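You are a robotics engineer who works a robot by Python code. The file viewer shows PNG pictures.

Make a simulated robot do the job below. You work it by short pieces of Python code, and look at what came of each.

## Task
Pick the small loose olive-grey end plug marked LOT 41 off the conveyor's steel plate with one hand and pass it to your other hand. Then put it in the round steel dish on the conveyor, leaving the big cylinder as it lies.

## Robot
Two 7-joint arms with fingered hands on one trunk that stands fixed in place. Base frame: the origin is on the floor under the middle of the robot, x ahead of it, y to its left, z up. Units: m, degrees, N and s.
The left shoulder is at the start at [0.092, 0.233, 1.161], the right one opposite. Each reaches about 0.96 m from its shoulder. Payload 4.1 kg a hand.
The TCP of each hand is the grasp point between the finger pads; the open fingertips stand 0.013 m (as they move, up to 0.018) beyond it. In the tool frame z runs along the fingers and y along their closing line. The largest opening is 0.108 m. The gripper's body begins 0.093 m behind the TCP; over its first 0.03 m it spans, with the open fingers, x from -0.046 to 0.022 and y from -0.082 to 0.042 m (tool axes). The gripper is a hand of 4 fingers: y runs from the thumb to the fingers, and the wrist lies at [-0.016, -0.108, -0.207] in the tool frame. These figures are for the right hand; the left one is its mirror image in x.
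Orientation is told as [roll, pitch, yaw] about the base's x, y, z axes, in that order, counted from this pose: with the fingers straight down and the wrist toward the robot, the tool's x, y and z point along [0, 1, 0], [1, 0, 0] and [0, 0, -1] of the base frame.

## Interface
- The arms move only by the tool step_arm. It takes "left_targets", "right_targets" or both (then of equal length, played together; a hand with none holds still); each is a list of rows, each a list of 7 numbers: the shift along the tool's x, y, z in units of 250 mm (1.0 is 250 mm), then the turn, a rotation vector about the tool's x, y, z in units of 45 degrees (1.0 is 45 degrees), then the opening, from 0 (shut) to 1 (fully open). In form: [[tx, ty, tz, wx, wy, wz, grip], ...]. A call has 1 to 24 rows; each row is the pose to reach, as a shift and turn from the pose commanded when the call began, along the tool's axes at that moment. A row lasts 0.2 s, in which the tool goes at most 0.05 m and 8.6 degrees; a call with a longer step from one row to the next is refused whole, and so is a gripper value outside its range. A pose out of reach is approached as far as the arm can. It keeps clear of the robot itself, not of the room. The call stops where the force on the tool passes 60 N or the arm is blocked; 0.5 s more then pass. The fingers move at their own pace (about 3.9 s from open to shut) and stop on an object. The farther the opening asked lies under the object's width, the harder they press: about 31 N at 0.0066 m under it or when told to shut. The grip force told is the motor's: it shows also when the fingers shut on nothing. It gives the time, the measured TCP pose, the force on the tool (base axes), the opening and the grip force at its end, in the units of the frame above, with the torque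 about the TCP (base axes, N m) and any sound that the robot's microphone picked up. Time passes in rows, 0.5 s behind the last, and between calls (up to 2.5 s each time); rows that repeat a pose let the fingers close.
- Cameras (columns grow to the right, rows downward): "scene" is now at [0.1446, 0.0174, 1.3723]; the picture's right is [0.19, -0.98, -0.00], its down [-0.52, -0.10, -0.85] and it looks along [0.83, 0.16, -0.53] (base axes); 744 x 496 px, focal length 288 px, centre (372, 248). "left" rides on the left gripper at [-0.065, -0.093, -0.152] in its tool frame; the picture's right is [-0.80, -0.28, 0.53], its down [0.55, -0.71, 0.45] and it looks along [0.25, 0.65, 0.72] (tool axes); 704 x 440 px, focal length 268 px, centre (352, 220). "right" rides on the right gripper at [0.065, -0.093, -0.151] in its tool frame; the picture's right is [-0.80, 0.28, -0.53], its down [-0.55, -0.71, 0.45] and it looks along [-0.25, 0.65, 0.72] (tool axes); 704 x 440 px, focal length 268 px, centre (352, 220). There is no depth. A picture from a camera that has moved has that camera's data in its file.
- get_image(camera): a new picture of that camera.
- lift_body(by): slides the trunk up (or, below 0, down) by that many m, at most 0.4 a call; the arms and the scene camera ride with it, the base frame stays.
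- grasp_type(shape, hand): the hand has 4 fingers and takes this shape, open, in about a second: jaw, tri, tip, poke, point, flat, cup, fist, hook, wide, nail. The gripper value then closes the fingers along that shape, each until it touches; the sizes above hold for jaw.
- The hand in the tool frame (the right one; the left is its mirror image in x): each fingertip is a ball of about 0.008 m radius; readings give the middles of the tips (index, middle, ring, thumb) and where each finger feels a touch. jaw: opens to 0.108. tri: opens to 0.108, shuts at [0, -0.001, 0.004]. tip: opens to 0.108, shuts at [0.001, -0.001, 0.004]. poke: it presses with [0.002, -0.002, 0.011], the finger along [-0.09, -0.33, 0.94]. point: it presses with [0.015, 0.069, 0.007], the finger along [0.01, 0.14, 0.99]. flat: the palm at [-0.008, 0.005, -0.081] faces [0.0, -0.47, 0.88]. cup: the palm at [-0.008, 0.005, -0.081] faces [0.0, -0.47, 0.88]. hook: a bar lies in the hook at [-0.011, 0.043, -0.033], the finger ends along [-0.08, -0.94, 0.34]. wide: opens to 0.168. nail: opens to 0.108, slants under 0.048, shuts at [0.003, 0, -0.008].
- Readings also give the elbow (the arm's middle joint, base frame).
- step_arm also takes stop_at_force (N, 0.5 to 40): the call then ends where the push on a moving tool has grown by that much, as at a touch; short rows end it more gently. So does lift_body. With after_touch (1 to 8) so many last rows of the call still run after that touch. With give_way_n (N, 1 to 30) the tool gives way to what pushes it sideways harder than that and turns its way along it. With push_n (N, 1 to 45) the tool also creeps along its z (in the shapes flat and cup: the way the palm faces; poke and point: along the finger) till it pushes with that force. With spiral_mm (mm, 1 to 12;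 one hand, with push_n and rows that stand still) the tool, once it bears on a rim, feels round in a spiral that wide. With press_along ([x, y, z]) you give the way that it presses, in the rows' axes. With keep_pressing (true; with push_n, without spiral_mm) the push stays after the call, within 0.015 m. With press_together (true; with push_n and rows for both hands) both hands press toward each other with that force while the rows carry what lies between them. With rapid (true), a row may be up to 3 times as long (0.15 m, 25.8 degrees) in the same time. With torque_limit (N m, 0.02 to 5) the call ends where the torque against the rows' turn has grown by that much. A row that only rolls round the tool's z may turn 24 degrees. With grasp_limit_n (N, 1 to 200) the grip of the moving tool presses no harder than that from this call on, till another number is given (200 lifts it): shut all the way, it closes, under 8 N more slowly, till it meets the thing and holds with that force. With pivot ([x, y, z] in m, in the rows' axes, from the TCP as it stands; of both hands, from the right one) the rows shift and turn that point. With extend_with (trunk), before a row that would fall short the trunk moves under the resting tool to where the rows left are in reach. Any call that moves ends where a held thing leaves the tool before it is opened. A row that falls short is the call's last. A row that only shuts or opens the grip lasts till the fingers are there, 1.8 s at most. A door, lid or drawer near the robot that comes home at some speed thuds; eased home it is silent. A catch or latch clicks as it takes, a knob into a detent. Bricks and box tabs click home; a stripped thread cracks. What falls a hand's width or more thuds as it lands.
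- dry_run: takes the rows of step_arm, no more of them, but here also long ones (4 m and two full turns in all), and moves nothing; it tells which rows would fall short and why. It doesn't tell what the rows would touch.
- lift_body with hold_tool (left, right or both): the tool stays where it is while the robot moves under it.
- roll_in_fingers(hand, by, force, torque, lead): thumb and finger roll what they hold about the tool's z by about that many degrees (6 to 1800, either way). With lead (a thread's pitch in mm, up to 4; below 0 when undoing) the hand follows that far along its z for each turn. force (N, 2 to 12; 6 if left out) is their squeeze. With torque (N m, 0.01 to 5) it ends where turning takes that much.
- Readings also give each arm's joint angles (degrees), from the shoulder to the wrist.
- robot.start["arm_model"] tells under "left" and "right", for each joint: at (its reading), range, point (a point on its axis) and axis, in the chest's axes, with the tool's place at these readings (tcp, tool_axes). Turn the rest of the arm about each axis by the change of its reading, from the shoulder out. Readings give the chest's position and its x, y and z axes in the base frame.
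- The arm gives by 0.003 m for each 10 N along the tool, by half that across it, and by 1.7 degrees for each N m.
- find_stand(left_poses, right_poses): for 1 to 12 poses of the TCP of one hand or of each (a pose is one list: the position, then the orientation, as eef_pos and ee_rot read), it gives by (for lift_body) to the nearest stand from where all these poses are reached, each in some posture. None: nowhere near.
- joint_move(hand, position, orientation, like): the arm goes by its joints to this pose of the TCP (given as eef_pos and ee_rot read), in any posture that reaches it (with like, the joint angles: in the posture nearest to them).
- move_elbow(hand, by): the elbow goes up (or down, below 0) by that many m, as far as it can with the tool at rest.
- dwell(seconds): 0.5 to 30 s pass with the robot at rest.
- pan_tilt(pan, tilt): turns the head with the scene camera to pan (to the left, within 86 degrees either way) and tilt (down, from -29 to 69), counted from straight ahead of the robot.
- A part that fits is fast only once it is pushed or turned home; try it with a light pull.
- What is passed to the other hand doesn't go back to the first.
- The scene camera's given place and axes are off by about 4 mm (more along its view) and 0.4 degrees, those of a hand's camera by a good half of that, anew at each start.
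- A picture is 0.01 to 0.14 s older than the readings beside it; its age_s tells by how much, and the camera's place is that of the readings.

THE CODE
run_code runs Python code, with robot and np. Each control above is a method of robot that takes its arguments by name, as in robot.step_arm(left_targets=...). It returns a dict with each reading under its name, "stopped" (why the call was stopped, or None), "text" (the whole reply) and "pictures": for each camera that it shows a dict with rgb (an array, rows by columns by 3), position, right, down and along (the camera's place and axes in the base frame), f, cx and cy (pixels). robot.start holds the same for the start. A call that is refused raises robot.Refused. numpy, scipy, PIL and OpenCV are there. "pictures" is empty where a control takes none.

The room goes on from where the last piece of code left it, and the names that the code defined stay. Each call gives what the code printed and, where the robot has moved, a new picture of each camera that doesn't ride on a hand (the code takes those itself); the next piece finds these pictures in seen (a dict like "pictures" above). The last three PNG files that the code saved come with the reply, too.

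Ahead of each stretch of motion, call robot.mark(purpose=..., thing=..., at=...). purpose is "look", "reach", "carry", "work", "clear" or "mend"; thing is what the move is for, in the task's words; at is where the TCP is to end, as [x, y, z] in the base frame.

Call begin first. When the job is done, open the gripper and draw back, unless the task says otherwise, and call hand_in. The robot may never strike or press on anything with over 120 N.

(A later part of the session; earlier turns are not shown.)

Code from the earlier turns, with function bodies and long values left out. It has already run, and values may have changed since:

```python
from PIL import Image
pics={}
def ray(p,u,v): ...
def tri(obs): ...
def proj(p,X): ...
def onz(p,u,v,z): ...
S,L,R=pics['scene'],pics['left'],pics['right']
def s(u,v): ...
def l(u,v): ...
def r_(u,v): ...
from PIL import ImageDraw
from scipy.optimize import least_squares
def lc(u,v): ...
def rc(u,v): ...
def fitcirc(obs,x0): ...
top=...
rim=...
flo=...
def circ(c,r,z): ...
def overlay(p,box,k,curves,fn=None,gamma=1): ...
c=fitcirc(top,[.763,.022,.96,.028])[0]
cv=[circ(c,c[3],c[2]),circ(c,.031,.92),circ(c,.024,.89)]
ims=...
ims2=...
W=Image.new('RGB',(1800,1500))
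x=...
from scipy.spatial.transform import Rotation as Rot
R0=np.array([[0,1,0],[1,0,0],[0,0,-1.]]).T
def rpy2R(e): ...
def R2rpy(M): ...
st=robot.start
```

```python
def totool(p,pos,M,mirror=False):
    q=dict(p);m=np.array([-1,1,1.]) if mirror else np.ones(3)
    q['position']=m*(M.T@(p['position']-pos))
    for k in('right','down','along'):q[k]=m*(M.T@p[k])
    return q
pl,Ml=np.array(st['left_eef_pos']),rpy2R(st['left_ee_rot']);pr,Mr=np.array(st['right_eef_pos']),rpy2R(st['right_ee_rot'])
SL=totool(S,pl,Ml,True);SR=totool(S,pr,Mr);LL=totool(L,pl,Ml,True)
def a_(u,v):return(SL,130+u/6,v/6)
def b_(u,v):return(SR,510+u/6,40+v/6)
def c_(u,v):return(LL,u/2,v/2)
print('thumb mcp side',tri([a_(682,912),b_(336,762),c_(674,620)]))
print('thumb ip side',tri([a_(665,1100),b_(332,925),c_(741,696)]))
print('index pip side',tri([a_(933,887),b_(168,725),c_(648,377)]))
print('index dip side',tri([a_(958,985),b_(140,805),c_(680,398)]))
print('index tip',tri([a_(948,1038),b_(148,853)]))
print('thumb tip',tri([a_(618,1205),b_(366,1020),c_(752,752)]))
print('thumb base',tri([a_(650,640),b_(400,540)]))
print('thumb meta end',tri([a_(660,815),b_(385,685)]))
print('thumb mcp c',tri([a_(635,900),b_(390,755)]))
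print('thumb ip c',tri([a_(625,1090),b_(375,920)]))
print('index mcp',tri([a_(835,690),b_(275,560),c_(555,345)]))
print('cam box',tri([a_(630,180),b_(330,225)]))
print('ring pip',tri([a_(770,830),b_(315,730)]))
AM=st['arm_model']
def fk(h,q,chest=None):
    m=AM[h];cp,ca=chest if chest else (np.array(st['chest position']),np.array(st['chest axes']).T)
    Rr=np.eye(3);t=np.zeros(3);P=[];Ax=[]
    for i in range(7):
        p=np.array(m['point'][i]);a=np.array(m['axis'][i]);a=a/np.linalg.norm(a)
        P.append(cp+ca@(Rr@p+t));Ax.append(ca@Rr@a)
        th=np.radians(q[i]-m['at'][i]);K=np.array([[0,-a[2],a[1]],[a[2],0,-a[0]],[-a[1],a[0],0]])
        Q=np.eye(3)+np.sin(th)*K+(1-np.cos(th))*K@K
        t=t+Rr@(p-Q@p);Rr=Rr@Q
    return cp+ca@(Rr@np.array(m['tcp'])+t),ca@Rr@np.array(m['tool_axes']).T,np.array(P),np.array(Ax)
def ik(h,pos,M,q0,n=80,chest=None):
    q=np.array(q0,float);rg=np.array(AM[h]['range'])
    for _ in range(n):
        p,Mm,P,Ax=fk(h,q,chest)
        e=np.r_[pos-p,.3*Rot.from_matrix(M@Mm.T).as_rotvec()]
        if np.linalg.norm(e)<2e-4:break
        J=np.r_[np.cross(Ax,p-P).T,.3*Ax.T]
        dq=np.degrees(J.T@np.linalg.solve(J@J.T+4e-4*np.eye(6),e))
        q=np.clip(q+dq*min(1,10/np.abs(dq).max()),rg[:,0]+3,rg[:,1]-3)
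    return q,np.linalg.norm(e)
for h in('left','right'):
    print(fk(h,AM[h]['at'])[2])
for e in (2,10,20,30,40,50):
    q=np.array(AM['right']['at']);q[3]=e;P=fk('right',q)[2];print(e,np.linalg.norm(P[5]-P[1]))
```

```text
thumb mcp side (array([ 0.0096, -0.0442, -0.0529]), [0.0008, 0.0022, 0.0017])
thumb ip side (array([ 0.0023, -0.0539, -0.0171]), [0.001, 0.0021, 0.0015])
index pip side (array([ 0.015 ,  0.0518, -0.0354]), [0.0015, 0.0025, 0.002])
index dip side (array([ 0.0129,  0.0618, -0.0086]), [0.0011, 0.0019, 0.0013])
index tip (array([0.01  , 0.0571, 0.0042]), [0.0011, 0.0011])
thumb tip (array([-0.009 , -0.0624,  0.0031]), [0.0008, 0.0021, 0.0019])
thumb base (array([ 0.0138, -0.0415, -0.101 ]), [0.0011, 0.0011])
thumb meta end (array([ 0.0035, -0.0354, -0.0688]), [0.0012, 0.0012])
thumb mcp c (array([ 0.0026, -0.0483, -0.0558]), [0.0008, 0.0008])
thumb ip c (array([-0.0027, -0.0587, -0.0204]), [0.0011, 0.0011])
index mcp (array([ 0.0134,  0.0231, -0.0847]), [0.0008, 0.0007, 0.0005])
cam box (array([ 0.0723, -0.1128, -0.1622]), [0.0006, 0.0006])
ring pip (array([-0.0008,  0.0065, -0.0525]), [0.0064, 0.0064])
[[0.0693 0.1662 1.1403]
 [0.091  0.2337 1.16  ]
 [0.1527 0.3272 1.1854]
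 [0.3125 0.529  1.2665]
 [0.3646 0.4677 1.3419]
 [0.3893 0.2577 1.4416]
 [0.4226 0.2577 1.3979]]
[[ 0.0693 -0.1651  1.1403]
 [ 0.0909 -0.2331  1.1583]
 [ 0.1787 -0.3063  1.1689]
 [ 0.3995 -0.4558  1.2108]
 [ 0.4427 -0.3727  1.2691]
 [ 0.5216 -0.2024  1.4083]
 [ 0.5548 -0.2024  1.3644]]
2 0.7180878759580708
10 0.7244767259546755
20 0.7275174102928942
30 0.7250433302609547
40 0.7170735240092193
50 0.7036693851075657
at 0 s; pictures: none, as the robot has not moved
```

```python
def chain(pts,rs,step=.006):
    out=[]
    for a,b,ra,rb in zip(pts[:-1],pts[1:],rs[:-1],rs[1:]):
        a=np.array(a);b=np.array(b);n=max(2,int(np.linalg.norm(b-a)/max(step,.5*min(ra,rb)))+1)
        for t in np.linspace(0,1,n):out.append(np.r_[a+(b-a)*t,ra+(rb-ra)*t])
    return out
def handmodel(w,hand='right',ringw=None):
    d=(0.108-w)/2; dr=d if ringw is None else (0.108-ringw)/2
    o=[]
    o+=chain([(.011,.023,-.085),(.009,.055-.42*d,-.036+.17*d),(.009,.063-.78*d,-.01+.1*d),(.009,.0615-d,.004)],[.012,.0105,.009,.008])
    o+=chain([(-.012,.030,-.085),(-.011,.066-.42*d,-.036+.17*d),(-.010,.068-.78*d,-.009+.1*d),(-.010,.062-d,.004)],[.012,.0105,.009,.008])
    o+=chain([(-.035,.025,-.085),(-.032,.057-.42*dr,-.04+.17*dr),(-.029,.064-.78*dr,-.014+.1*dr),(-.028,.062-dr,0)],[.013,.0105,.009,.008])
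    o+=chain([(.005,-.034,-.10),(.003,-.04+.25*d,-.07)],[.018,.017])
    o+=chain([(.001,-.046+.4*d,-.055),(-.004+.1*d,-.057+.75*d,-.019),(-.007+.15*d,-.061+d,.002)],[.013,.0105,.0085])
    for x in(.008,-.013,-.034):
        o+=chain([(x,.022,-.088),(x*.9-.002,-.02,-.11),(x*.6-.006,-.06,-.14)],[.016,.019,.025])
    o+=chain([(-.016,-.07,-.155),(-.016,-.11,-.207)],[.042,.055])
    o+=[np.array([.07,-.107,-.16,.028])]
    o=np.array(o)
    if hand=='left':o[:,0]*=-1
    return o
def place(m,pos,M):return np.c_[m[:,:3]@M.T+pos,m[:,3]]
from scipy.spatial.distance import cdist
def clear(a,b):return (cdist(a[:,:3],b[:,:3])-a[:,3:4]-b[:,3]).min()
def GR(hand,th,pit,yaw):
    sg=1 if hand=='right' else -1
    return rpy2R([sg*th,pit,yaw])
def tips(w,hand):
    d=(0.108-w)/2
    t=np.array([(.009,.0615-d,.004),(-.010,.062-d,.004),(-.028,.062-d,0),(-.007+.15*d,-.061+d,.002)])
    if hand=='left':t[:,0]*=-1
    return t
def gpose(hand,th,pit,yaw,c):
    M=GR(hand,th,pit,yaw);g=np.array([-.005 if hand=='right' else .005,0,.003])
    return np.array(c)-M@g,M
# check model on picture
def drawmodel(p,ms,fn,k=2,box=None):
    box=box or (0,0,p['rgb'].shape[1],p['rgb'].shape[0])
    im=overlay(p,box,k,[],gamma=.7);d=ImageDraw.Draw(im)
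    for m in ms:
        for b in m:
            v=b[:3]-p['position']
            if v@p['along']<b[3]+.02:continue
            v/=np.linalg.norm(v);e1=np.cross(v,[.1,.2,1]);e1/=np.linalg.norm(e1);e2=np.cross(v,e1)
            t=np.linspace(0,2*np.pi,24)[:,None]
            q=(proj(p,b[:3]+b[3]*(np.cos(t)*e1+np.sin(t)*e2))-np.array(box[:2]))*k
            d.line([tuple(x) for x in q],fill=(255,0,0))
    im.save(fn)
drawmodel(S,[place(handmodel(.108,'left'),pl,Ml),place(handmodel(.108),pr,Mr)],'m.png',3,(100,0,744,240))
Gc,Go=handmodel(.06,'right',.056),handmodel(.078,'right');Pc,Po=handmodel(.056,'left',.044),handmodel(.078,'left')
res=[]
import itertools,time
t0=time.time()
for thG,pG,thP,pP in itertools.product((55,65,72),(-10,0,10),(-45,-35,-25,-15,0,15,25,35,45),(-20,-14,-7,0)):
    gp,gM=gpose('right',thG,pG,0,[0,0,.925])
    A1,A2=place(Gc,gp,gM),place(Go,gp,gM)
    pp,pM=gpose('left',thP,pP,0,[0,0,0])
    hP=.949-(tips(.056,'left')@pM.T+pp)[:,2].max()
    wo=np.linalg.norm((pp+pM@[.016,-.11,-.207])[:2])
    if wo<.155:continue
    for ph in range(-150,61,10):
        pp,pM=gpose('left',thP,pP,ph,[0,0,hP])
        res.append((min(clear(A1,place(Po,pp,pM)),clear(A2,place(Pc,pp,pM))),thG,pG,thP,pP,ph,hP,wo,(A2[:,2]-A2[:,3]).min()))
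res=np.array(res);print(time.time()-t0)
for thG in(55,65,72):
  for pP in(-20,-14,-7,0):
    q=res[(res[:,1]==thG)&(res[:,4]==pP)];print(q[np.argsort(-q[:,0])[:3]])
```

```text
0.7911267280578613
[[ -0.0057  55.       0.     -15.     -20.     -90.       0.9284   0.1791
    0.8999]
 [ -0.0063  55.     -10.     -25.     -20.     -90.       0.925    0.1874
    0.9083]
 [ -0.0069  55.      10.       0.     -20.     -90.       0.9339   0.1755
    0.892 ]]
[[ -0.007   55.     -10.       0.     -14.      60.       0.9374   0.1579
    0.9083]
 [ -0.0079  55.     -10.     -25.     -14.     -90.       0.9282   0.1729
    0.9083]
 [ -0.0084  55.       0.     -15.     -14.     -90.       0.9317   0.1625
    0.8999]]
[[-0.0096 55.     10.     25.     -7.     10.      0.9397  0.1647  0.892 ]
 [-0.0097 55.     10.     35.     -7.     10.      0.9375  0.183   0.892 ]
 [-0.0099 55.     10.     45.     -7.     10.      0.9355  0.2009  0.892 ]]
[[ -0.0082  55.      10.      45.       0.      10.       0.9398   0.1911
    0.892 ]
 [ -0.0083  55.      10.      35.       0.      10.       0.9418   0.1699
    0.892 ]
 [ -0.0087  55.     -10.      35.       0.      60.       0.9418   0.1699
    0.9083]]
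[[  -0.0033   65.       10.      -15.      -20.      -80.        0.9284
     0.1791    0.8896]
 [  -0.0034   65.      -10.       15.      -20.     -130.        0.9344
     0.1836    0.9059]
 [  -0.0035   65.        0.      -15.      -20.      -90.        0.9284
     0.1791    0.8974]]
[[  -0.0042   65.        0.      -15.      -14.       60.        0.9317
     0.1625    0.8974]
 [  -0.0046   65.      -10.        0.      -14.       60.        0.9374
     0.1579    0.9059]
 [  -0.0046   65.      -10.       15.      -14.     -130.        0.9378
     0.1682    0.9059]]
[[ -0.0072  65.      10.      25.      -7.       0.       0.9397   0.1647
    0.8896]
 [ -0.0075  65.     -10.      25.      -7.      60.       0.9397   0.1647
    0.9059]
 [ -0.008   65.      10.      35.      -7.       0.       0.9375   0.183
    0.8896]]
[[ -0.0044  65.      10.     -35.       0.      60.       0.9334   0.1566
    0.8896]
 [ -0.0051  65.     -10.      35.       0.      60.       0.9418   0.1699
    0.9059]
 [ -0.0074  65.      10.     -35.       0.      50.       0.9334   0.1566
    0.8896]]
[[  -0.0012   72.      -10.       15.      -20.     -120.        0.9344
     0.1836    0.9045]
 [  -0.0013   72.      -10.       15.      -20.     -130.        0.9344
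     0.1836    0.9045]
 [  -0.0018   72.      -10.      -15.      -20.     -100.        0.9284
     0.1791    0.9045]]
[[  -0.0008   72.      -10.      -15.      -14.       60.        0.9317
     0.1625    0.9045]
 [  -0.0018   72.      -10.       15.      -14.     -120.        0.9378
     0.1682    0.9045]
 [  -0.0024   72.       10.        0.      -14.      -90.        0.9374
     0.1579    0.8882]]
[[ -0.0037  72.      10.     -35.      -7.      60.       0.9291   0.1719
    0.8882]
 [ -0.0052  72.      10.     -35.      -7.      50.       0.9291   0.1719
    0.8882]
 [ -0.0058  72.     -10.      25.      -7.      60.       0.9397   0.1647
    0.9045]]
[[ -0.0026  72.       0.     -35.       0.      60.       0.9334   0.1566
    0.8961]
 [ -0.0027  72.      10.     -35.       0.      60.       0.9334   0.1566
    0.8882]
 [ -0.0029  72.     -10.      35.       0.      60.       0.9418   0.1699
    0.9045]]
at 0 s; pictures: m.png
```

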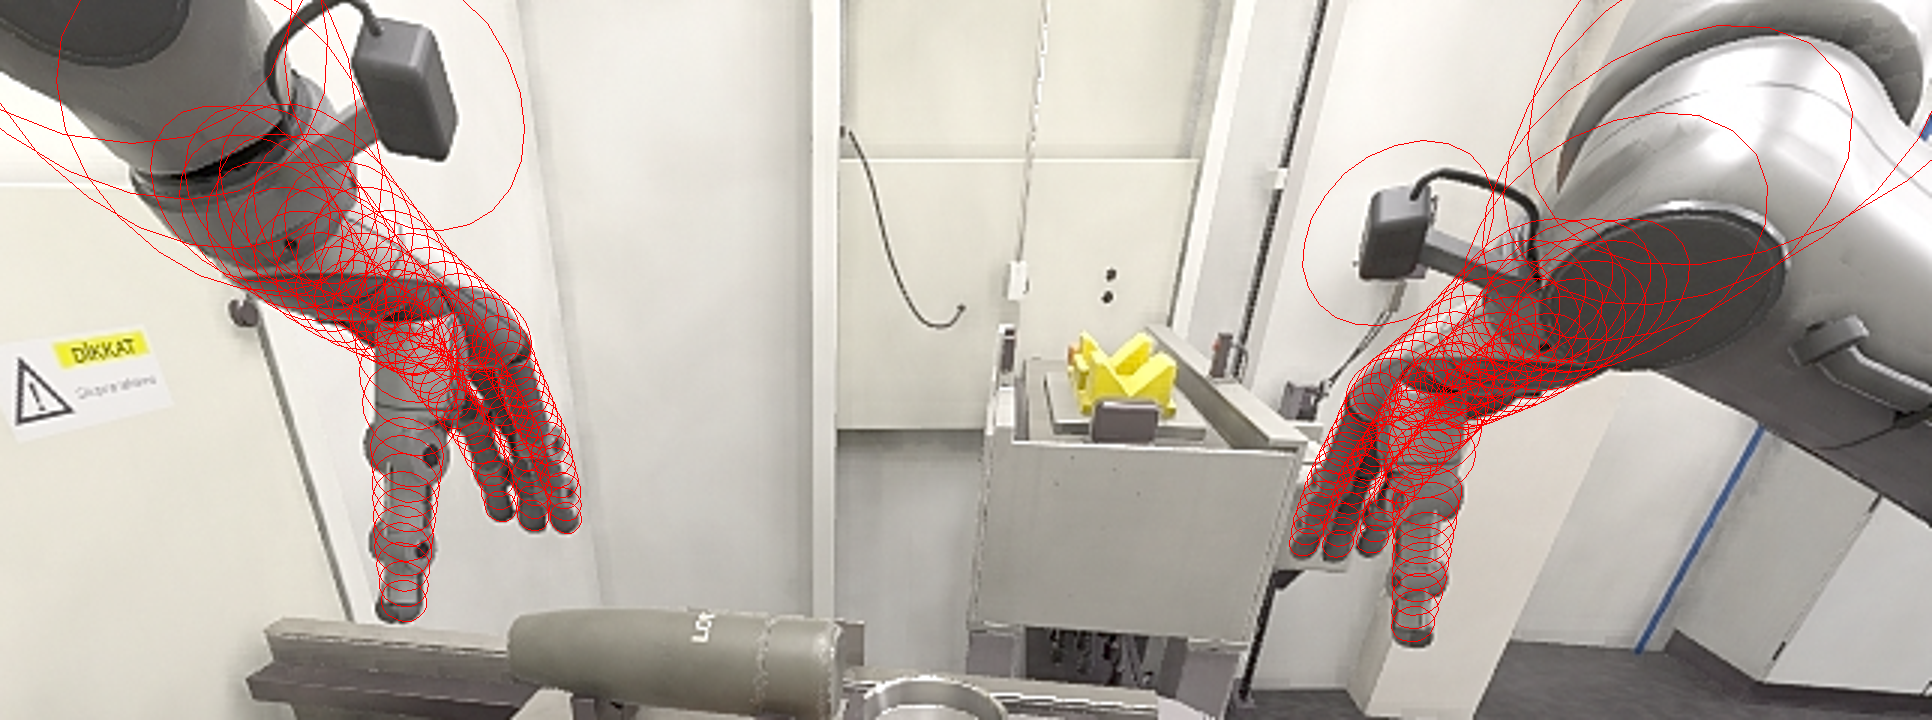

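```python
from scipy.optimize import differential_evolution
Gc,Go=handmodel(.06,'right',.058),handmodel(.072,'right');Pc,Po=handmodel(.056,'left',.046),handmodel(.070,'left')
def gpose(hand,th,pit,yaw,c,gx=-.005,gz=.003):
    M=GR(hand,th,pit,yaw);g=np.array([gx if hand=='right' else -gx,0,gz])
    return np.array(c)-M@g,M
def dishclear(B):
    r=np.linalg.norm(B[:,:2],axis=1);return (np.hypot(r-.074,B[:,2]-(.889+.033))-B[:,3]).min()
def ev(x,full=False):
    thG,pG,hG,gzG,thP,pP,ph,gxP=x
    gp,gM=gpose('right',thG,pG,0,[0,0,hG],gz=gzG)
    A1,A2=place(Gc,gp,gM),place(Go,gp,gM)
    pp,pM=gpose('left',thP,pP,ph,[0,0,0],gx=gxP)
    hP=.950-(tips(.056,'left')@pM.T+pp)[[0,1,3],2].max();pp=pp+[0,0,hP]
    wo=np.linalg.norm((pp+pM@[.016,-.11,-.207])[:2])
    B=place(Po,pp,pM)
    c=min(clear(A1,B),clear(A2,place(Pc,pp,pM)))
    low=(A2[:,2]-A2[:,3]).min();tz=(tips(.06,'right')@gM.T+gp)[[0,1,3],2].min()
    pen=max(0,.896-low)+max(0,.909-tz)+max(0,.155-wo)+max(0,.006-dishclear(B))
    return (c,low,tz,wo,hP,dishclear(B)) if full else -c+3*pen
for phb in((-170,-110),(-110,-50),(-50,30),(30,120)):
  for pm in (10,16):
    r=differential_evolution(ev,[(-20,90),(-pm,pm),(.912,.945),(.002,.008),(-70,70),(-pm,pm),phb,(-.008,-.002)],seed=1,maxiter=80,popsize=14,polish=False)
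    print(phb,pm,r.x,np.array(ev(r.x,True)))
```

```text
(-170, -110) 10 [ -15.3255    9.691     0.9158    0.008   -69.4639   -8.5942 -110.0892
   -0.0077] [0.0137 0.9007 0.9097 0.2284 0.9428 0.0143]
(-170, -110) 16 [ -10.3534   15.5606    0.9177    0.008   -63.4262   -3.652  -110.0116
   -0.0077] [0.0142 0.8994 0.909  0.2177 0.9461 0.0191]
(-110, -50) 10 [-18.5939   9.955    0.9446   0.0077 -69.9137  -8.4765 -95.0314  -0.0079] [0.0183 0.9281 0.9372 0.2288 0.9431 0.014 ]
(-110, -50) 16 [-19.7474  15.9084   0.9447   0.008  -69.7483  -6.7384 -95.533   -0.0074] [0.0195 0.9238 0.9335 0.2275 0.9437 0.0164]
(-50, 30) 10 [ 86.1439   9.69     0.9387   0.0077 -27.169   -9.7628 -49.79    -0.0079] [0.     0.8963 0.9276 0.1663 0.9438 0.0269]
(-50, 30) 16 [ -0.3447  15.9252   0.9378   0.008  -67.5663 -15.9464 -49.8872  -0.0079] [0.0039 0.9216 0.9312 0.231  0.9386 0.0068]
(30, 120) 10 [73.4932 -8.3559  0.9176  0.008  37.1586  8.0635 80.3151 -0.0075] [0.019  0.8964 0.9154 0.159  0.9417 0.0132]
(30, 120) 16 [ 71.1659 -10.9609   0.9145   0.0078  40.5148  13.2899  76.0902  -0.0079] [0.0193 0.896  0.9108 0.1595 0.9382 0.0077]
at 0 s; pictures: none, as the robot has not moved
```

```python
def parts(A,B):
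    D=cdist(A[:,:3],B[:,:3])-A[:,3:4]-B[:,3]
    big=(A[:,3:4]>.026)|(B[:,3]>.026)
    return D[~big].min(),D[big].min()
Gc,Go=handmodel(.06,'right',.058),handmodel(.076,'right');Pc,Po=handmodel(.056,'left',.046),handmodel(.074,'left')
for thG,pG,hG in((65,-8,.922),(72,-8,.924)):
  gp,gM=gpose('right',thG,pG,0,[0,0,hG],gz=.004);A1,A2=place(Gc,gp,gM),place(Go,gp,gM)
  print('G',thG,'low',(A2[:,2]-A2[:,3]).min(),tips(.06,'right')@gM.T+gp)
  for pP in (-8,0,8):
   print(' pP',pP,' phi',list(range(60,131,10)))
   for thP in(-45,-35,-20,0,20,30,37,45):
    row=[]
    for ph in range(60,131,10):
        pp,pM=gpose('left',thP,pP,ph,[0,0,0])
        hP=.949-(tips(.056,'left')@pM.T+pp)[[0,1,3],2].max();pp=pp+[0,0,hP]
        a=np.minimum(parts(A1,place(Po,pp,pM)),parts(A2,place(Pc,pp,pM)))
        row.append('%3d/%3d'%tuple(a*1000))
    print('   %4d'%thP,' '.join(row),' wo %.3f'%np.linalg.norm((pp+pM@[.016,-.11,-.207])[:2]))
for e in ([-30,0,30],[-35,0,35],[-40,0,40],[-45,0,40],[-40,8,45],[-45,8,45],[-30,-8,25],[-50,0,40],[45,0,-65],[35,-8,-50]):
    pp,pM=gpose('left',-e[0],e[1],e[2],[.918,.045,.95]);w=pp+pM@[.016,-.11,-.207]
    print(e,np.linalg.norm(w-[.091,.2337,1.16]),robot.find_stand(left_poses=[list(pp)+e])['text'])
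```

```text
G 65 low 0.9014337678986912 [[ 0.0354  0.0059  0.9398]
 [ 0.0383 -0.0021  0.9228]
 [ 0.0403 -0.0133  0.9083]
 [-0.037  -0.0011  0.9191]]
 pP -8  phi [60, 70, 80, 90, 100, 110, 120, 130]
    -45 -19/ 36 -20/ 41 -20/ 49 -19/ 58 -19/ 68 -18/ 73 -18/ 76 -17/ 80  wo 0.192
    -35 -10/ 41 -14/ 44 -17/ 48 -19/ 55 -19/ 64 -19/ 72 -19/ 77 -17/ 81  wo 0.174
    -20  -1/ 48  -1/ 51  -6/ 53 -10/ 55 -14/ 59 -16/ 65 -18/ 72 -18/ 79  wo 0.150
      0  -1/ 18   4/ 28   7/ 41   0/ 55  -5/ 57 -10/ 58 -14/ 60 -17/ 63  wo 0.139
     20  -5/  0   0/-11   3/-11   8/ -2   3/ 12  -3/ 30  -9/ 38 -14/ 41  wo 0.159
     30  -8/  4  -4/-17   0/-33   2/-33   8/-19   1/  1  -5/ 19 -11/ 25  wo 0.176
     37 -10/  7  -7/-13  -2/-39  -1/-52   2/-41   4/-17  -2/  1  -9/ 10  wo 0.188
     45 -12/  0 -10/ -4  -7/-31  -6/-58  -5/-60  -5/-33 -14/-22 -17/-12  wo 0.202
 pP 0  phi [60, 70, 80, 90, 100, 110, 120, 130]
    -45 -11/ 46 -13/ 52 -15/ 60 -16/ 69 -17/ 76 -17/ 81 -18/ 84 -17/ 89  wo 0.179
    -35  -2/ 53  -5/ 57  -8/ 62 -11/ 68 -13/ 76 -14/ 83 -15/ 87 -15/ 90  wo 0.157
    -20   0/ 65   5/ 66   0/ 68  -4/ 70  -8/ 74 -11/ 79 -13/ 85 -14/ 91  wo 0.126
      0   0/ 45   5/ 50  10/ 58   3/ 68  -2/ 72  -7/ 72 -10/ 73 -13/ 75  wo 0.111
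     20  -1/ 28   4/ 18   8/ 14  10/ 15   3/ 22  -2/ 34  -8/ 46 -11/ 54  wo 0.137
     30  -2/ 28   1/  8   4/ -5   9/-11   6/ -8   0/  3  -5/ 19 -10/ 36  wo 0.159
     37  -4/ 31   0/  7   2/-14   5/-28   9/-30   2/-18  -3/  1  -9/ 21  wo 0.174
     45  -5/ 31  -2/ 11   0/-15   1/-41   3/-54   5/-41  -1/-16  -6/ -1  wo 0.191
 pP 8  phi [60, 70, 80, 90, 100, 110, 120, 130]
    -45  -7/ 52  -9/ 59 -10/ 67 -11/ 76 -12/ 81 -14/ 84 -13/ 88 -14/ 93  wo 0.166
    -35   0/ 59  -2/ 63  -5/ 69  -7/ 76  -9/ 83 -11/ 87 -12/ 91 -13/ 94  wo 0.140
    -20   0/ 71   6/ 72   3/ 74  -1/ 77  -5/ 81  -8/ 86 -11/ 90 -12/ 94  wo 0.102
      0   0/ 66   6/ 69  11/ 73   5/ 79   0/ 79  -4/ 79  -8/ 79 -10/ 80  wo 0.080
     20   0/ 52   5/ 41  10/ 34  11/ 31   4/ 32  -1/ 38  -5/ 45  -9/ 55  wo 0.116
     30   0/ 50   4/ 32   8/ 17  12/  8   6/  4   0/  7  -4/ 17  -8/ 30  wo 0.142
     37   0/ 51   4/ 29   7/  9  10/ -6   7/-14   1/-13  -3/ -2  -8/ 14  wo 0.160
     45   0/ 54   2/ 29   5/  3   7/-19   8/-36   2/-37  -2/-22  -7/  0  wo 0.180
G 72 low 0.9019645806009943 [[ 0.0353  0.0043  0.9424]
 [ 0.0383 -0.0015  0.9246]
 [ 0.0405 -0.0109  0.9089]
 [-0.0369 -0.0014  0.921 ]]
 pP -8  phi [60, 70, 80, 90, 100, 110, 120, 130]
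    -45 -13/ 39 -16/ 44 -18/ 52 -20/ 62 -19/ 70 -18/ 73 -18/ 77 -16/ 82  wo 0.192
    -35  -3/ 46  -7/ 49 -11/ 53 -13/ 60 -15/ 69 -16/ 75 -18/ 79 -18/ 82  wo 0.174
    -20  -1/ 58   4/ 59   0/ 60  -5/ 62  -9/ 66 -12/ 72 -14/ 79 -16/ 83  wo 0.150
      0  -1/ 32   4/ 39  11/ 50   4/ 64  -1/ 65  -6/ 66 -11/ 67 -13/ 71  wo 0.139
     20  -4/ 19   0/  7   6/  3  11/  8   5/ 19  -1/ 35  -7/ 47 -11/ 49  wo 0.159
     30  -6/ 24  -2/  2   2/-14   6/-19   9/-11   2/  4  -3/ 25  -9/ 34  wo 0.176
     37  -8/ 23  -4/  5   0/-19   3/-36   6/-34   5/-17  -1/  5  -7/ 20  wo 0.188
     45 -10/ 21  -8/ 12  -4/-15   0/-44   0/-59   3/-40   0/-12  -4/  1  wo 0.202
 pP 0  phi [60, 70, 80, 90, 100, 110, 120, 130]
    -45  -4/ 51  -7/ 57  -9/ 65 -11/ 74 -12/ 79 -14/ 82 -14/ 86 -15/ 90  wo 0.179
    -35   0/ 60   0/ 63  -2/ 68  -6/ 75  -8/ 82 -11/ 86 -12/ 89 -13/ 92  wo 0.157
    -20   1/ 74   6/ 75   5/ 76   0/ 78  -4/ 82  -7/ 87 -10/ 92 -11/ 95  wo 0.126
      0   1/ 60   6/ 64  12/ 70   7/ 79   1/ 81  -3/ 81  -7/ 81 -10/ 83  wo 0.111
     20   0/ 48   5/ 37  11/ 31  12/ 30   5/ 34   0/ 44  -5/ 55  -9/ 63  wo 0.137
     30  -1/ 48   3/ 29   8/ 14  12/  5   8/  5   1/ 12  -3/ 26  -8/ 41  wo 0.159
     37  -2/ 51   2/ 27   6/  6   9/ -9   9/-15   3/ -9  -2/  5  -7/ 24  wo 0.174
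     45  -3/ 50   0/ 30   2/  2   6/-21   8/-38   5/-35   0/-17  -5/  7  wo 0.191
 pP 8  phi [60, 70, 80, 90, 100, 110, 120, 130]
    -45   0/ 58  -2/ 65  -4/ 73  -6/ 79  -8/ 82 -10/ 86 -11/ 90 -11/ 94  wo 0.166
    -35   2/ 66   3/ 70   0/ 76  -2/ 82  -5/ 86  -7/ 90  -9/ 93 -10/ 96  wo 0.140
    -20   2/ 77   7/ 78   7/ 80   2/ 83  -1/ 88  -4/ 93  -7/ 96 -10/ 99  wo 0.102
      0   2/ 77   7/ 78  13/ 80   9/ 83   3/ 88  -1/ 88  -5/ 88  -9/ 89  wo 0.080
     20   1/ 72   6/ 61  12/ 53  12/ 48   6/ 47   0/ 51  -4/ 56  -7/ 65  wo 0.116
     30   1/ 70   6/ 53  12/ 38  13/ 27   7/ 21   1/ 21  -3/ 28  -7/ 38  wo 0.142
     37   1/ 71   6/ 49  11/ 29  14/ 13   7/  2   2/  0  -2/  7  -7/ 20  wo 0.160
     45   1/ 74   5/ 48   9/ 23  11/  0   7/-17   2/-23  -2/-16  -6/  1  wo 0.180
[-30, 0, 30] 0.690602501912409 by: 0.0
[-35, 0, 35] 0.6799196687073306 by: 0.0
[-40, 0, 40] 0.6698808642261576 by: 0.0
[-45, 0, 40] 0.6609442509738037 by: 0.0
[-40, 8, 45] 0.6815818597183746 by: 0.0
[-45, 8, 45] 0.6707320892457275 by: 0.0
[-30, -8, 25] 0.6745463543220418 by: 0.0
[-50, 0, 40] 0.6534617817574246 by: 0.0
[45, 0, -65] 0.6718009186751984 by: 0.0
[35, -8, -50] 0.6761564097221103 by: 0.0
at 0 s; pictures: scene
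```

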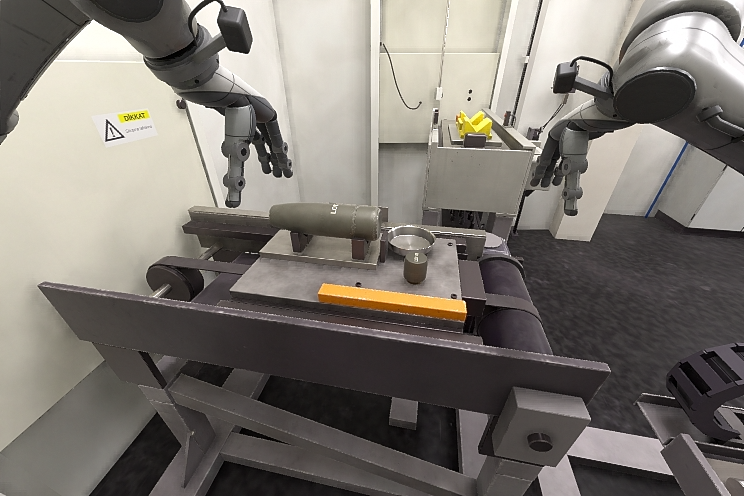

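```python
_,_,Pr,Ar=fk('right',AM['right']['at'])
for t in np.arange(0,.12,.02):print(t,proj(S,Pr[5]-t*Ar[5]))
def armmodel(h,q,chest=None):
    p,M,P,A=fk(h,q,chest)
    w=P[5];fa=(P[4]-w);fa/=np.linalg.norm(fa)
    o=chain([w+.005*A[5],w-.055*A[5]],[.046,.046])
    o+=chain([w-.055*A[5],w+.10*fa-.03*A[5],w+.15*fa,P[4],P[3]],[.04,.045,.052,.055,.06])
    o+=chain([P[3],P[2]],[.06,.06])
    return np.array(o)
drawmodel(S,[armmodel(h,AM[h]['at'])[:22] for h in('left','right')],'m.png',2)
for d in(.69,.695,.70,.705):
    e=[-24,0,28];pp,pM=gpose('left',24,0,28,[.918,.045,.95]);w=pp+pM@[.016,-.11,-.207]-[.091,.2337,1.16]
    pp=pp+w/np.linalg.norm(w)*(d-np.linalg.norm(w))
    print(d,pp,robot.find_stand(left_poses=[list(pp)+e])['text'])
def rowsfrom(p0,M0,poses,grips):
    return [list(map(float,np.r_[M0.T@(p-p0)/.25,np.degrees(Rot.from_matrix(M0.T@M).as_rotvec())/45,g])) for (p,M),g in zip(poses,grips)]
def pair(c,Rw,thP=24,pP=0,ph=84):
    gp,gM=gpose('right',72,-8,0,[0,0,.924-.925],gz=.004)
    pp,pM=gpose('left',thP,pP,ph,[0,0,0])
    hP=.949-(tips(.056,'left')@pM.T+pp)[[0,1,3],2].max();pp=pp+[0,0,hP-.925]
    return (np.array(c)+Rw@gp,Rw@gM),(np.array(c)+Rw@pp,Rw@pM)
G,P=pair([0,0,0],np.eye(3))
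print(G[0]+G[1]@[-.016,-.11,-.207],P[0]+P[1]@[.016,-.11,-.207])
for e in([-45,-40,0],[-50,-30,0],[-55,-45,0],[-50,0,0]):
    Rw=Rot.from_euler('zxy',e,degrees=True).as_matrix()
    G,P=pair([.72,0.02,1.10],Rw)
    print(e,G[0]+G[1]@[-.016,-.11,-.207],P[0]+P[1]@[.016,-.11,-.207],R2rpy(G[1]),R2rpy(P[1]))
    qr,er=ik('right',*G,AM['right']['at']);ql,el=ik('left',*P,AM['left']['at'])
    print(qr,er,ql,el)
    print(robot.dry_run(left_targets=rowsfrom(pl,Ml,[P],[.7]),right_targets=rowsfrom(pr,Mr,[G],[.55]))['text'])
```

```text
0.0 [689.6463  18.5529]
0.02 [683.7081  32.4358]
0.04 [677.5354  46.8668]
0.06 [671.114   61.8793]
0.08 [664.4286  77.5089]
0.1 [657.4626  93.7947]
0.69 [0.9069 0.0449 0.9552] by: 0.0
0.695 [0.9118 0.0438 0.955 ] by: None
0.7 [0.9167 0.0427 0.9549] by: None
0.705 [0.9215 0.0416 0.9547] by: None
[-0.1165 -0.2041  0.0379] [-0.1064 -0.0994  0.2066]
[-45, -40, 0] [ 0.4933 -0.003   1.1688] [0.5744 0.1566 1.2551] [ 38.8285 -33.8285 -32.5496] [-57.1085  23.861   31.8126]
[ 70.1711  29.5332 -63.489  109.776   -2.2948 -93.5135 113.1579] 8.093737061431035e-06 [  70.3779   45.1507  -35.6249   91.6137 -118.7434   73.3869  -65.3778] 2.5747579578574868e-06
every row is in reach
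left fingertips at the last pose, as now bent (base frame): [[0.774, 0.057, 1.102], [0.764, 0.063, 1.087], [0.752, 0.071, 1.076], [0.669, 0.004, 1.14]]
right fingertips at the last pose, as now bent (base frame): [[0.763, 0.004, 1.14], [0.762, -0.012, 1.131], [0.757, -0.029, 1.124], [0.674, 0.045, 1.065]]
[-50, -30, 0] [0.4888 0.0027 1.1538] [0.5754 0.1386 1.2701] [ 50.2184 -29.9882 -42.6998] [-49.5779  16.2361  30.291 ]
[ 67.7895  27.6074 -62.999  108.8892  -7.8363 -95.2108 122.6257] 0.00018375985635722079 [  74.1377   44.3895  -37.9042   90.2752 -120.3317   77.0598  -73.2656] 5.565955909604063e-06
every row is in reach
left fingertips at the last pose, as now bent (base frame): [[0.776, 0.052, 1.111], [0.767, 0.061, 1.097], [0.757, 0.072, 1.087], [0.666, 0.001, 1.135]]
right fingertips at the last pose, as now bent (base frame): [[0.76, -0.006, 1.139], [0.758, -0.02, 1.127], [0.752, -0.035, 1.117], [0.678, 0.054, 1.068]]
[-55, -45, 0] [0.486  0.0315 1.1421] [0.5775 0.1874 1.2248] [ 38.7924 -42.2217 -39.9156] [-65.1736  20.0483  21.403 ]
[  73.314    26.9055  -70.701   105.8385   -9.7043 -101.0798  115.7197] 4.23728885585692e-06 [  63.8178   45.7487  -31.8804   92.3403 -115.9095   62.1148  -75.3231] 4.2953427884596915e-06
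every row is in reach
left fingertips at the last pose, as now bent (base frame): [[0.778, 0.049, 1.106], [0.77, 0.055, 1.09], [0.762, 0.064, 1.076], [0.664, 0.014, 1.135]]
right fingertips at the last pose, as now bent (base frame): [[0.756, 0.003, 1.147], [0.753, -0.014, 1.138], [0.747, -0.03, 1.132], [0.682, 0.047, 1.058]]
[-50, 0, 0] [ 0.4888 -0.0219  1.1379] [0.5754 0.0376 1.3066] [ 72.  -8. -50.] [-24.   0.  34.]
[ 57.5672  23.7018 -53.228  109.8332 -13.1774 -87.8658 141.4152] 3.8468153823152685e-06 [  88.8206   37.2303  -48.9599   83.0508 -128.4029   95.7553  -84.1111] 3.213457003664102e-05
every row is in reach
left fingertips at the last pose, as now bent (base frame): [[0.776, 0.043, 1.126], [0.767, 0.058, 1.118], [0.757, 0.073, 1.115], [0.666, -0.013, 1.121]]
right fingertips at the last pose, as now bent (base frame): [[0.76, -0.022, 1.12], [0.758, -0.028, 1.103], [0.752, -0.036, 1.087], [0.678, 0.065, 1.089]]
at 0 s; pictures: scene, m.png
```

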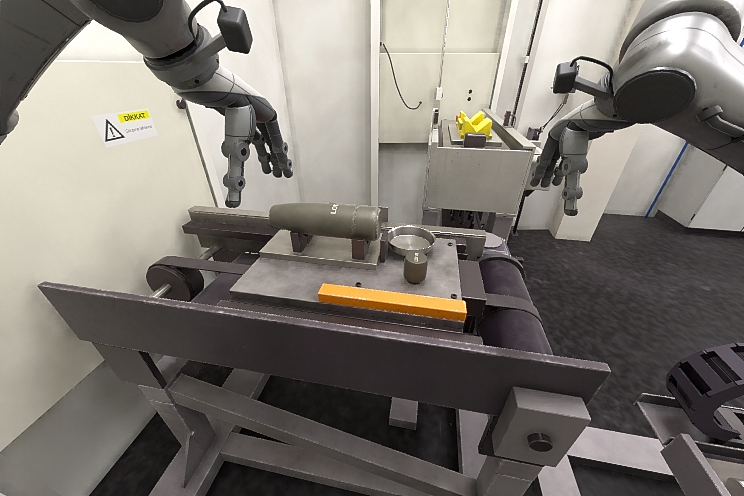

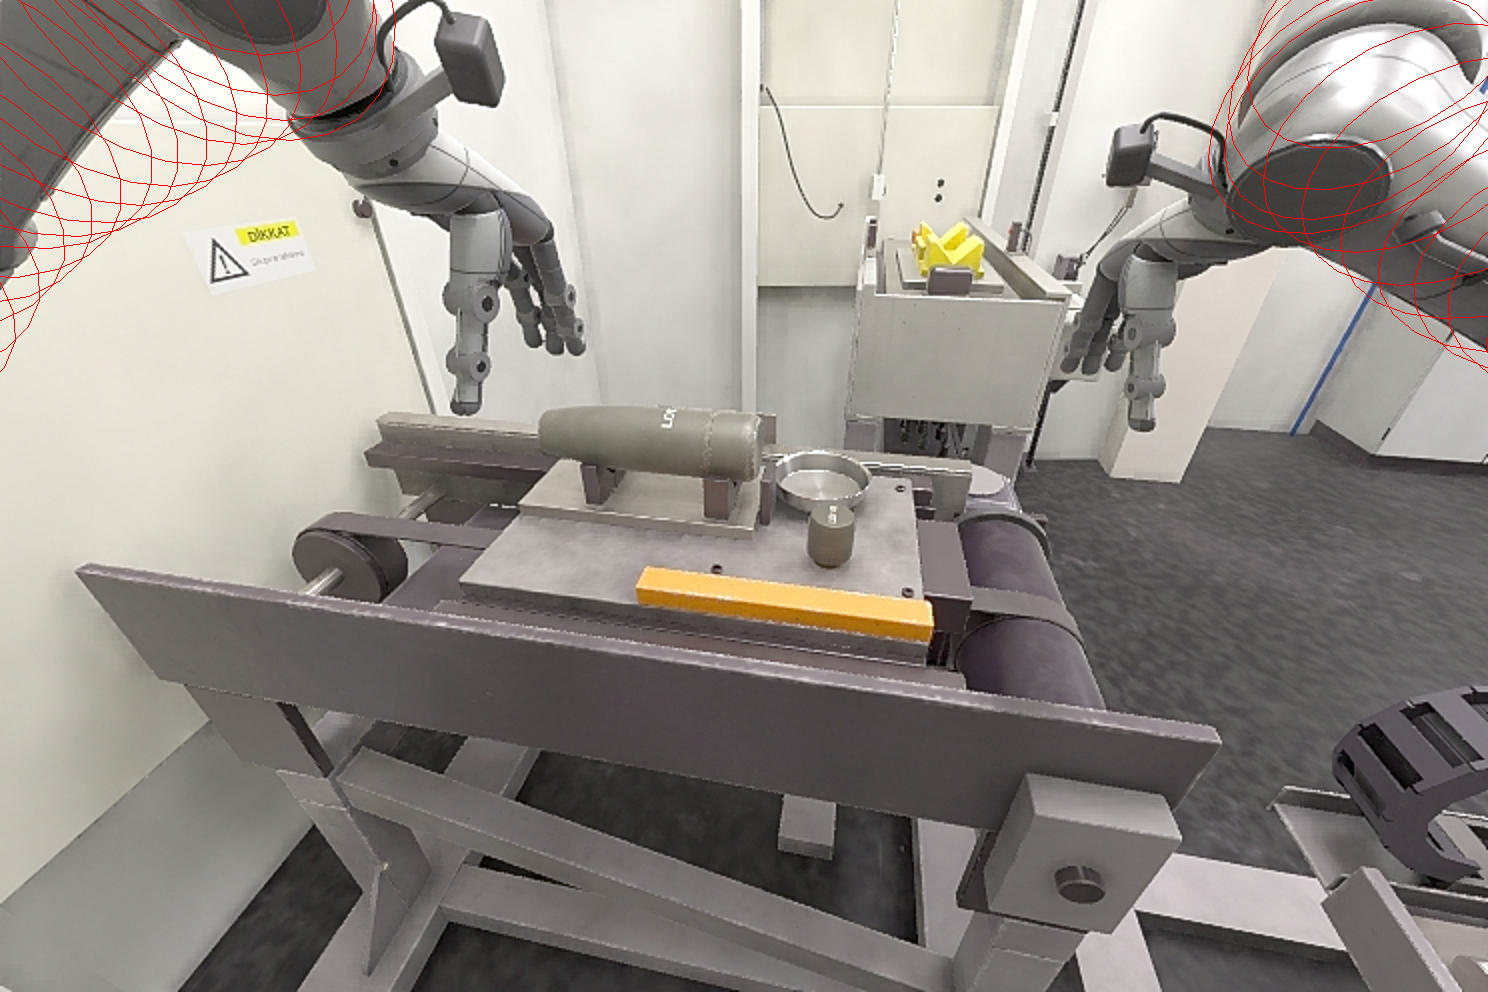

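```python
print('side block near right',tri([s(1168,872),l(1196,238),r_(506,556)]))
print('side block far right',tri([s(1108,570),l(1062,168),r_(589,425)]))
print('orange near right top',tri([(S,467,312),l(1226,310),r_(374,615)]))
print('orange left far top',tri([(S,323,284),l(830,501)]))
print('belt on roller',tri([(S,515,296),l(1240,155),r_(610,525)]))
print('rail',onz(L,1408/2,328/2,.896),onz(L,700/2,668/2,.896),onz(S,608,364,.896),onz(S,610,371,.896),onz(S,42,282,.896))
def armmodel(h,q,chest=None):
    p,M,P,A=fk(h,q,chest)
    w=P[5];fa=(P[4]-w);fa/=np.linalg.norm(fa)
    o=chain([w+.005*A[5],w-.066*A[5]],[.046,.044])
    o+=chain([w-.066*A[5],w+.10*fa-.05*A[5],w+.17*fa-.02*A[5],P[4],P[3]],[.04,.038,.045,.055,.06])
    o+=chain([P[3],P[2]],[.06,.06])
    return np.array(o)
boxes={'plate':([.63,-.098,.8],[1.0,.45,.889]),'orange':([.628,-.098,.88],[.668,.21,.92]),'rail':([.54,-.355,.7],[.57,.75,.9]),'side':([.69,-.17,.7],[.88,-.1,.885]),'roller':([.6,-.33,.7],[1.1,-.15,.86]),'block':([.826,.111,.88],[.90,.126,.964])}
def envclear(B):
    o={}
    for k,(lo,hi) in boxes.items():
        o[k]=(np.linalg.norm(np.maximum(0,np.maximum(np.array(lo)-B[:,:3],B[:,:3]-hi)),axis=1)-B[:,3]).min()
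    rr=np.maximum(0,np.hypot(B[:,0]-.858,B[:,2]-1.0)-.055);o['cyl']=(np.hypot(rr,np.maximum(0,.126-B[:,1]))-B[:,3]).min()
    r=np.hypot(B[:,0]-.92,B[:,1]-.045);o['dish']=(np.hypot(r-.074,np.maximum(0,B[:,2]-.928))-B[:,3]).min()
    return {k:int(v*1000) for k,v in o.items()}
from scipy.spatial.transform import Slerp
def lin(a,b,n):
    sl=Slerp([0,1],Rot.from_matrix([a[1],b[1]]))
    return [(a[0]+(b[0]-a[0])*t,sl(t).as_matrix()) for t in np.linspace(0,1,n+1)[1:]]
def track(h,q,poses,chest=None):
    Q=[]
    for p in poses:q,e=ik(h,*p,q,chest=chest);Q.append(q)
    return Q,e
for th,yaw in((72,-25),(72,-10),(72,0),(72,10),(72,20),(65,-25),(65,-10),(65,5)):
    G=gpose('right',th,-8,yaw,[.765,.022,.924],gz=.004)
    Q,e=track('right',AM['right']['at'],lin((pr,Mr),G,15));q=Q[-1]
    _,_,P_,A_=fk('right',q)
    print(th,yaw,q.round(),round(e,4),'wrist',P_[5],'cap',P_[5]-.1*A_[5],'elbow',P_[3])
    print('   arm',envclear(armmodel('right',q)),'hand',envclear(place(handmodel(.09),*G)))
```

```text
side block near right (array([ 0.7239, -0.1571,  0.8841]), [0.0032, 0.0015, 0.0019])
side block far right (array([ 0.8924, -0.1587,  0.882 ]), [0.0038, 0.0026, 0.0023])
orange near right top (array([ 0.6333, -0.0991,  0.917 ]), [0.0024, 0.0023, 0.0016])
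orange left far top (array([0.6752, 0.2428, 0.9101]), [0.0001, 0.0001])
belt on roller (array([ 0.7938, -0.2432,  0.8636]), [0.0133, 0.0118, 0.0217])
rail [ 0.5656 -0.1603  0.896 ] [0.5982 0.4411 0.896 ] [ 0.565  -0.3568  0.896 ] [ 0.5492 -0.3531  0.896 ] [0.5636 0.9728 0.896 ]
72 -25 [ 33.  14. -34.  92.  -6. -35. 109.] 0.0001 wrist [ 0.5747 -0.1145  0.9629] cap [ 0.5316 -0.0457  0.9045] elbow [ 0.3135 -0.2905  0.8423]
   arm {'plate': 43, 'orange': 23, 'rail': -21, 'side': 93, 'roller': 63, 'block': 288, 'cyl': 284, 'dish': 262} hand {'plate': 13, 'orange': -9, 'rail': 7, 'side': 32, 'roller': 57, 'block': 99, 'cyl': 114, 'dish': 35}
72 -10 [ 37.  20. -33.  92.  28. -29.  83.] 0.0001 wrist [ 0.6165 -0.1591  0.9629] cap [ 0.5507 -0.0858  0.9459] elbow [ 0.3343 -0.325   0.868 ]
   arm {'plate': 39, 'orange': 16, 'rail': -5, 'side': 59, 'roller': 54, 'block': 292, 'cyl': 288, 'dish': 247} hand {'plate': 13, 'orange': -4, 'rail': 22, 'side': 27, 'roller': 47, 'block': 86, 'cyl': 101, 'dish': 25}
72 0 [ 42.  25. -34.  89.  58. -27.  60.] 0.0 wrist [ 0.6502 -0.1821  0.9629] cap [ 0.5773 -0.1171  0.9841] elbow [ 0.3572 -0.349   0.9   ]
   arm {'plate': 56, 'orange': 30, 'rail': 9, 'side': 40, 'roller': 55, 'block': 291, 'cyl': 289, 'dish': 234} hand {'plate': 13, 'orange': 10, 'rail': 45, 'side': 25, 'roller': 47, 'block': 77, 'cyl': 92, 'dish': 18}
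72 10 [ 46.  24. -28.  81.  86. -37.  33.] 0.0 wrist [ 0.6874 -0.199   0.9629] cap [ 0.626  -0.1521  1.0264] elbow [ 0.3769 -0.3404  0.9195]
   arm {'plate': 79, 'orange': 62, 'rail': 9, 'side': 35, 'roller': 53, 'block': 289, 'cyl': 288, 'dish': 218} hand {'plate': 13, 'orange': 33, 'rail': 76, 'side': 24, 'roller': 47, 'block': 69, 'cyl': 84, 'dish': 13}
72 20 [ 50.  21. -21.  68.  99. -51.  14.] 0.0 wrist [ 0.727  -0.2091  0.9629] cap [ 0.6819 -0.1785  1.0468] elbow [ 0.4001 -0.3135  0.9404]
   arm {'plate': 86, 'orange': 85, 'rail': 4, 'side': 38, 'roller': 52, 'block': 286, 'cyl': 288, 'dish': 200} hand {'plate': 13, 'orange': 40, 'rail': 112, 'side': 24, 'roller': 47, 'block': 61, 'cyl': 76, 'dish': 10}
65 -25 [ 38.  18. -39.  94.  -4. -44. 111.] 0.0001 wrist [ 0.5751 -0.1057  0.9872] cap [ 0.5303 -0.0451  0.9213] elbow [ 0.336  -0.3106  0.8654]
   arm {'plate': 56, 'orange': 36, 'rail': -4, 'side': 107, 'roller': 79, 'block': 285, 'cyl': 278, 'dish': 261} hand {'plate': 15, 'orange': 8, 'rail': 32, 'side': 44, 'roller': 82, 'block': 97, 'cyl': 113, 'dish': 34}
65 -10 [ 39.  22. -36.  93.  25. -35.  86.] 0.0 wrist [ 0.6146 -0.1505  0.9871] cap [ 0.5494 -0.0805  0.9578] elbow [ 0.3464 -0.332   0.8819]
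   arm {'plate': 53, 'orange': 27, 'rail': 7, 'side': 80, 'roller': 71, 'block': 288, 'cyl': 283, 'dish': 248} hand {'plate': 15, 'orange': 10, 'rail': 42, 'side': 41, 'roller': 71, 'block': 84, 'cyl': 99, 'dish': 25}
65 5 [ 45.  26. -34.  88.  63. -34.  54.] 0.0 wrist [ 0.6643 -0.1835  0.9871] cap [ 0.5903 -0.1207  1.0112] elbow [ 0.3731 -0.3527  0.9206]
   arm {'plate': 78, 'orange': 50, 'rail': 18, 'side': 58, 'roller': 79, 'block': 287, 'cyl': 283, 'dish': 228} hand {'plate': 15, 'orange': 28, 'rail': 72, 'side': 40, 'roller': 69, 'block': 71, 'cyl': 87, 'dish': 16}
at 0 s; pictures: none, as the robot has not moved
```

```python
_hm=handmodel
def handmodel(w,hand='right',ringw=None):
    o=_hm(w,'right',ringw);o=list(o[o[:,3]<.026])
    o+=chain([(-.016,-.072,-.157),(-.016,-.11,-.207)],[.04,.047])
    o+=[np.array([.07,-.105,-.16,.0261])]
    o=np.array(o)
    if hand=='left':o[:,0]*=-1
    return o
Sc,So=handmodel(.059,'right',.056),handmodel(.076,'right');Tc,To=handmodel(.056,'left',.046),handmodel(.074,'left')
def ev2(x,mode,full=False):
    thS,pS,hS,thT,pT,ph=x
    gp,gM=gpose('right',thS,pS,0,[0,0,hS],gz=.004)
    A1,A2=place(Sc,gp,gM),place(So,gp,gM)
    pp,pM=gpose('left',thT,pT,ph,[0,0,0])
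    hP=.949-(tips(.056,'left')@pM.T+pp)[[0,1,3],2].max();pp=pp+[0,0,hP]
    wo=np.linalg.norm((pp+pM@[.016,-.11,-.207])[:2])
    a=np.minimum(parts(A1,place(To,pp,pM)),parts(A2,place(Tc,pp,pM)))
    tz=(tips(.06,'right')@gM.T+gp)[[0,1,3],2]
    wz=(gp+gM@[-.016,-.11,-.207])[2]
    env=(A2[:,2]-A2[:,3]).min()-.889 if mode==1 else dishclear(A2)
    pen=max(0,.910-tz.min())+max(0,tz.max()-.95)+(max(0,.147-wo) if mode==1 else 0)
    if full:return a[0],a[1],env,wz,wo
    return -min(a[0],a[1]/2,env)+3*pen
for mode in(1,2):
  for thS in(45,50,55,60,65,70):
    r=differential_evolution(ev2,[(thS,thS+.01),(-10,10),(.912,.948),(-30,45),(-10,10),(50,120)],args=(mode,),seed=1,maxiter=60,popsize=12,polish=False)
    print(mode,r.x,np.array(ev2(r.x,mode,True)))
d=robot.dry_run(right_targets=rowsfrom(pr,Mr,[gpose('right',65,-8,5,[.765,.022,.924],gz=.004)],[.8]))
print({k:v for k,v in d.items() if k!='pictures'})
for th in(15,20,24,28):
    print(th,robot.dry_run(left_targets=rowsfrom(pl,Ml,[gpose('left',th,0,25,[.918,.045,.95])],[.55]))['text'])
```

```text
1 [45.0084 -9.9646  0.914  16.4283 -5.7422 73.3556] [-0.0036 -0.0072  0.0104  1.0343  0.147 ]
1 [ 50.0072  -9.9494   0.9325  32.6618   9.1984 115.2275] [0.0007 0.0013 0.0287 1.0388 0.1471]
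1 [55.0044 -9.9554  0.914  33.1598  9.9965 75.6281] [0.0046 0.0092 0.0087 1.0053 0.147 ]
1 [60.006  -9.9984  0.9153 33.1791  9.9862 79.7225] [0.0087 0.0175 0.0087 0.9907 0.1471]
1 [65.0086 -9.9586  0.9186 15.7845 -6.1208 84.9745] [0.0107 0.0214 0.0107 0.9775 0.1471]
1 [70.0017 -9.9916  0.9239 33.2038  9.8679 87.1348] [0.0149 0.032  0.0149 0.9657 0.1474]
2 [45.0048  9.7898  0.9411 -3.9429  9.9967 94.5746] [0.0063 0.0126 0.0068 1.0992 0.0719]
2 [50.0042 -2.6525  0.9375  6.6015  9.8753 85.902 ] [0.0091 0.0196 0.0091 1.0595 0.0808]
2 [55.0043 -9.9961  0.9322 14.6058  8.3077 87.1756] [0.0082 0.0283 0.0081 1.0234 0.1021]
2 [60.0013 -9.9887  0.9316 15.0379  7.8799 83.7114] [0.0114 0.0355 0.0049 1.007  0.1044]
2 [65.0004 -9.9996  0.931  11.3051 -2.9916 80.3793] [0.0089 0.0295 0.0009 0.9899 0.1312]
2 [70.0091 -8.2725  0.9132  1.8185  5.944  96.9509] [ 0.0046  0.091  -0.0018  0.9585  0.0895]
{'stopped': None, 'text': 'every row is in reach\nright fingertips at the last pose, as now bent (base frame): [[0.822, 0.034, 0.945], [0.826, 0.026, 0.928], [0.829, 0.015, 0.914], [0.704, 0.014, 0.914]]', 'every row is in reach': '', 'right fingertips at the last pose, as now bent (base frame)': [[0.822, 0.034, 0.945], [0.826, 0.026, 0.928], [0.829, 0.015, 0.914], [0.704, 0.014, 0.914]]}
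15 every row is in reach
left fingertips at the last pose, as now bent (base frame): [[0.977, 0.058, 0.955], [0.971, 0.075, 0.95], [0.963, 0.092, 0.949], [0.86, 0.021, 0.953]]
20 every row is in reach
left fingertips at the last pose, as now bent (base frame): [[0.977, 0.059, 0.956], [0.971, 0.075, 0.95], [0.963, 0.092, 0.947], [0.86, 0.021, 0.952]]
24 every row is in reach
left fingertips at the last pose, as now bent (base frame): [[0.977, 0.059, 0.957], [0.971, 0.075, 0.95], [0.963, 0.091, 0.946], [0.86, 0.021, 0.952]]
28 every row is in reach
left fingertips at the last pose, as now bent (base frame): [[0.977, 0.059, 0.958], [0.971, 0.075, 0.949], [0.963, 0.091, 0.944], [0.86, 0.021, 0.952]]
at 0 s; pictures: scene
```

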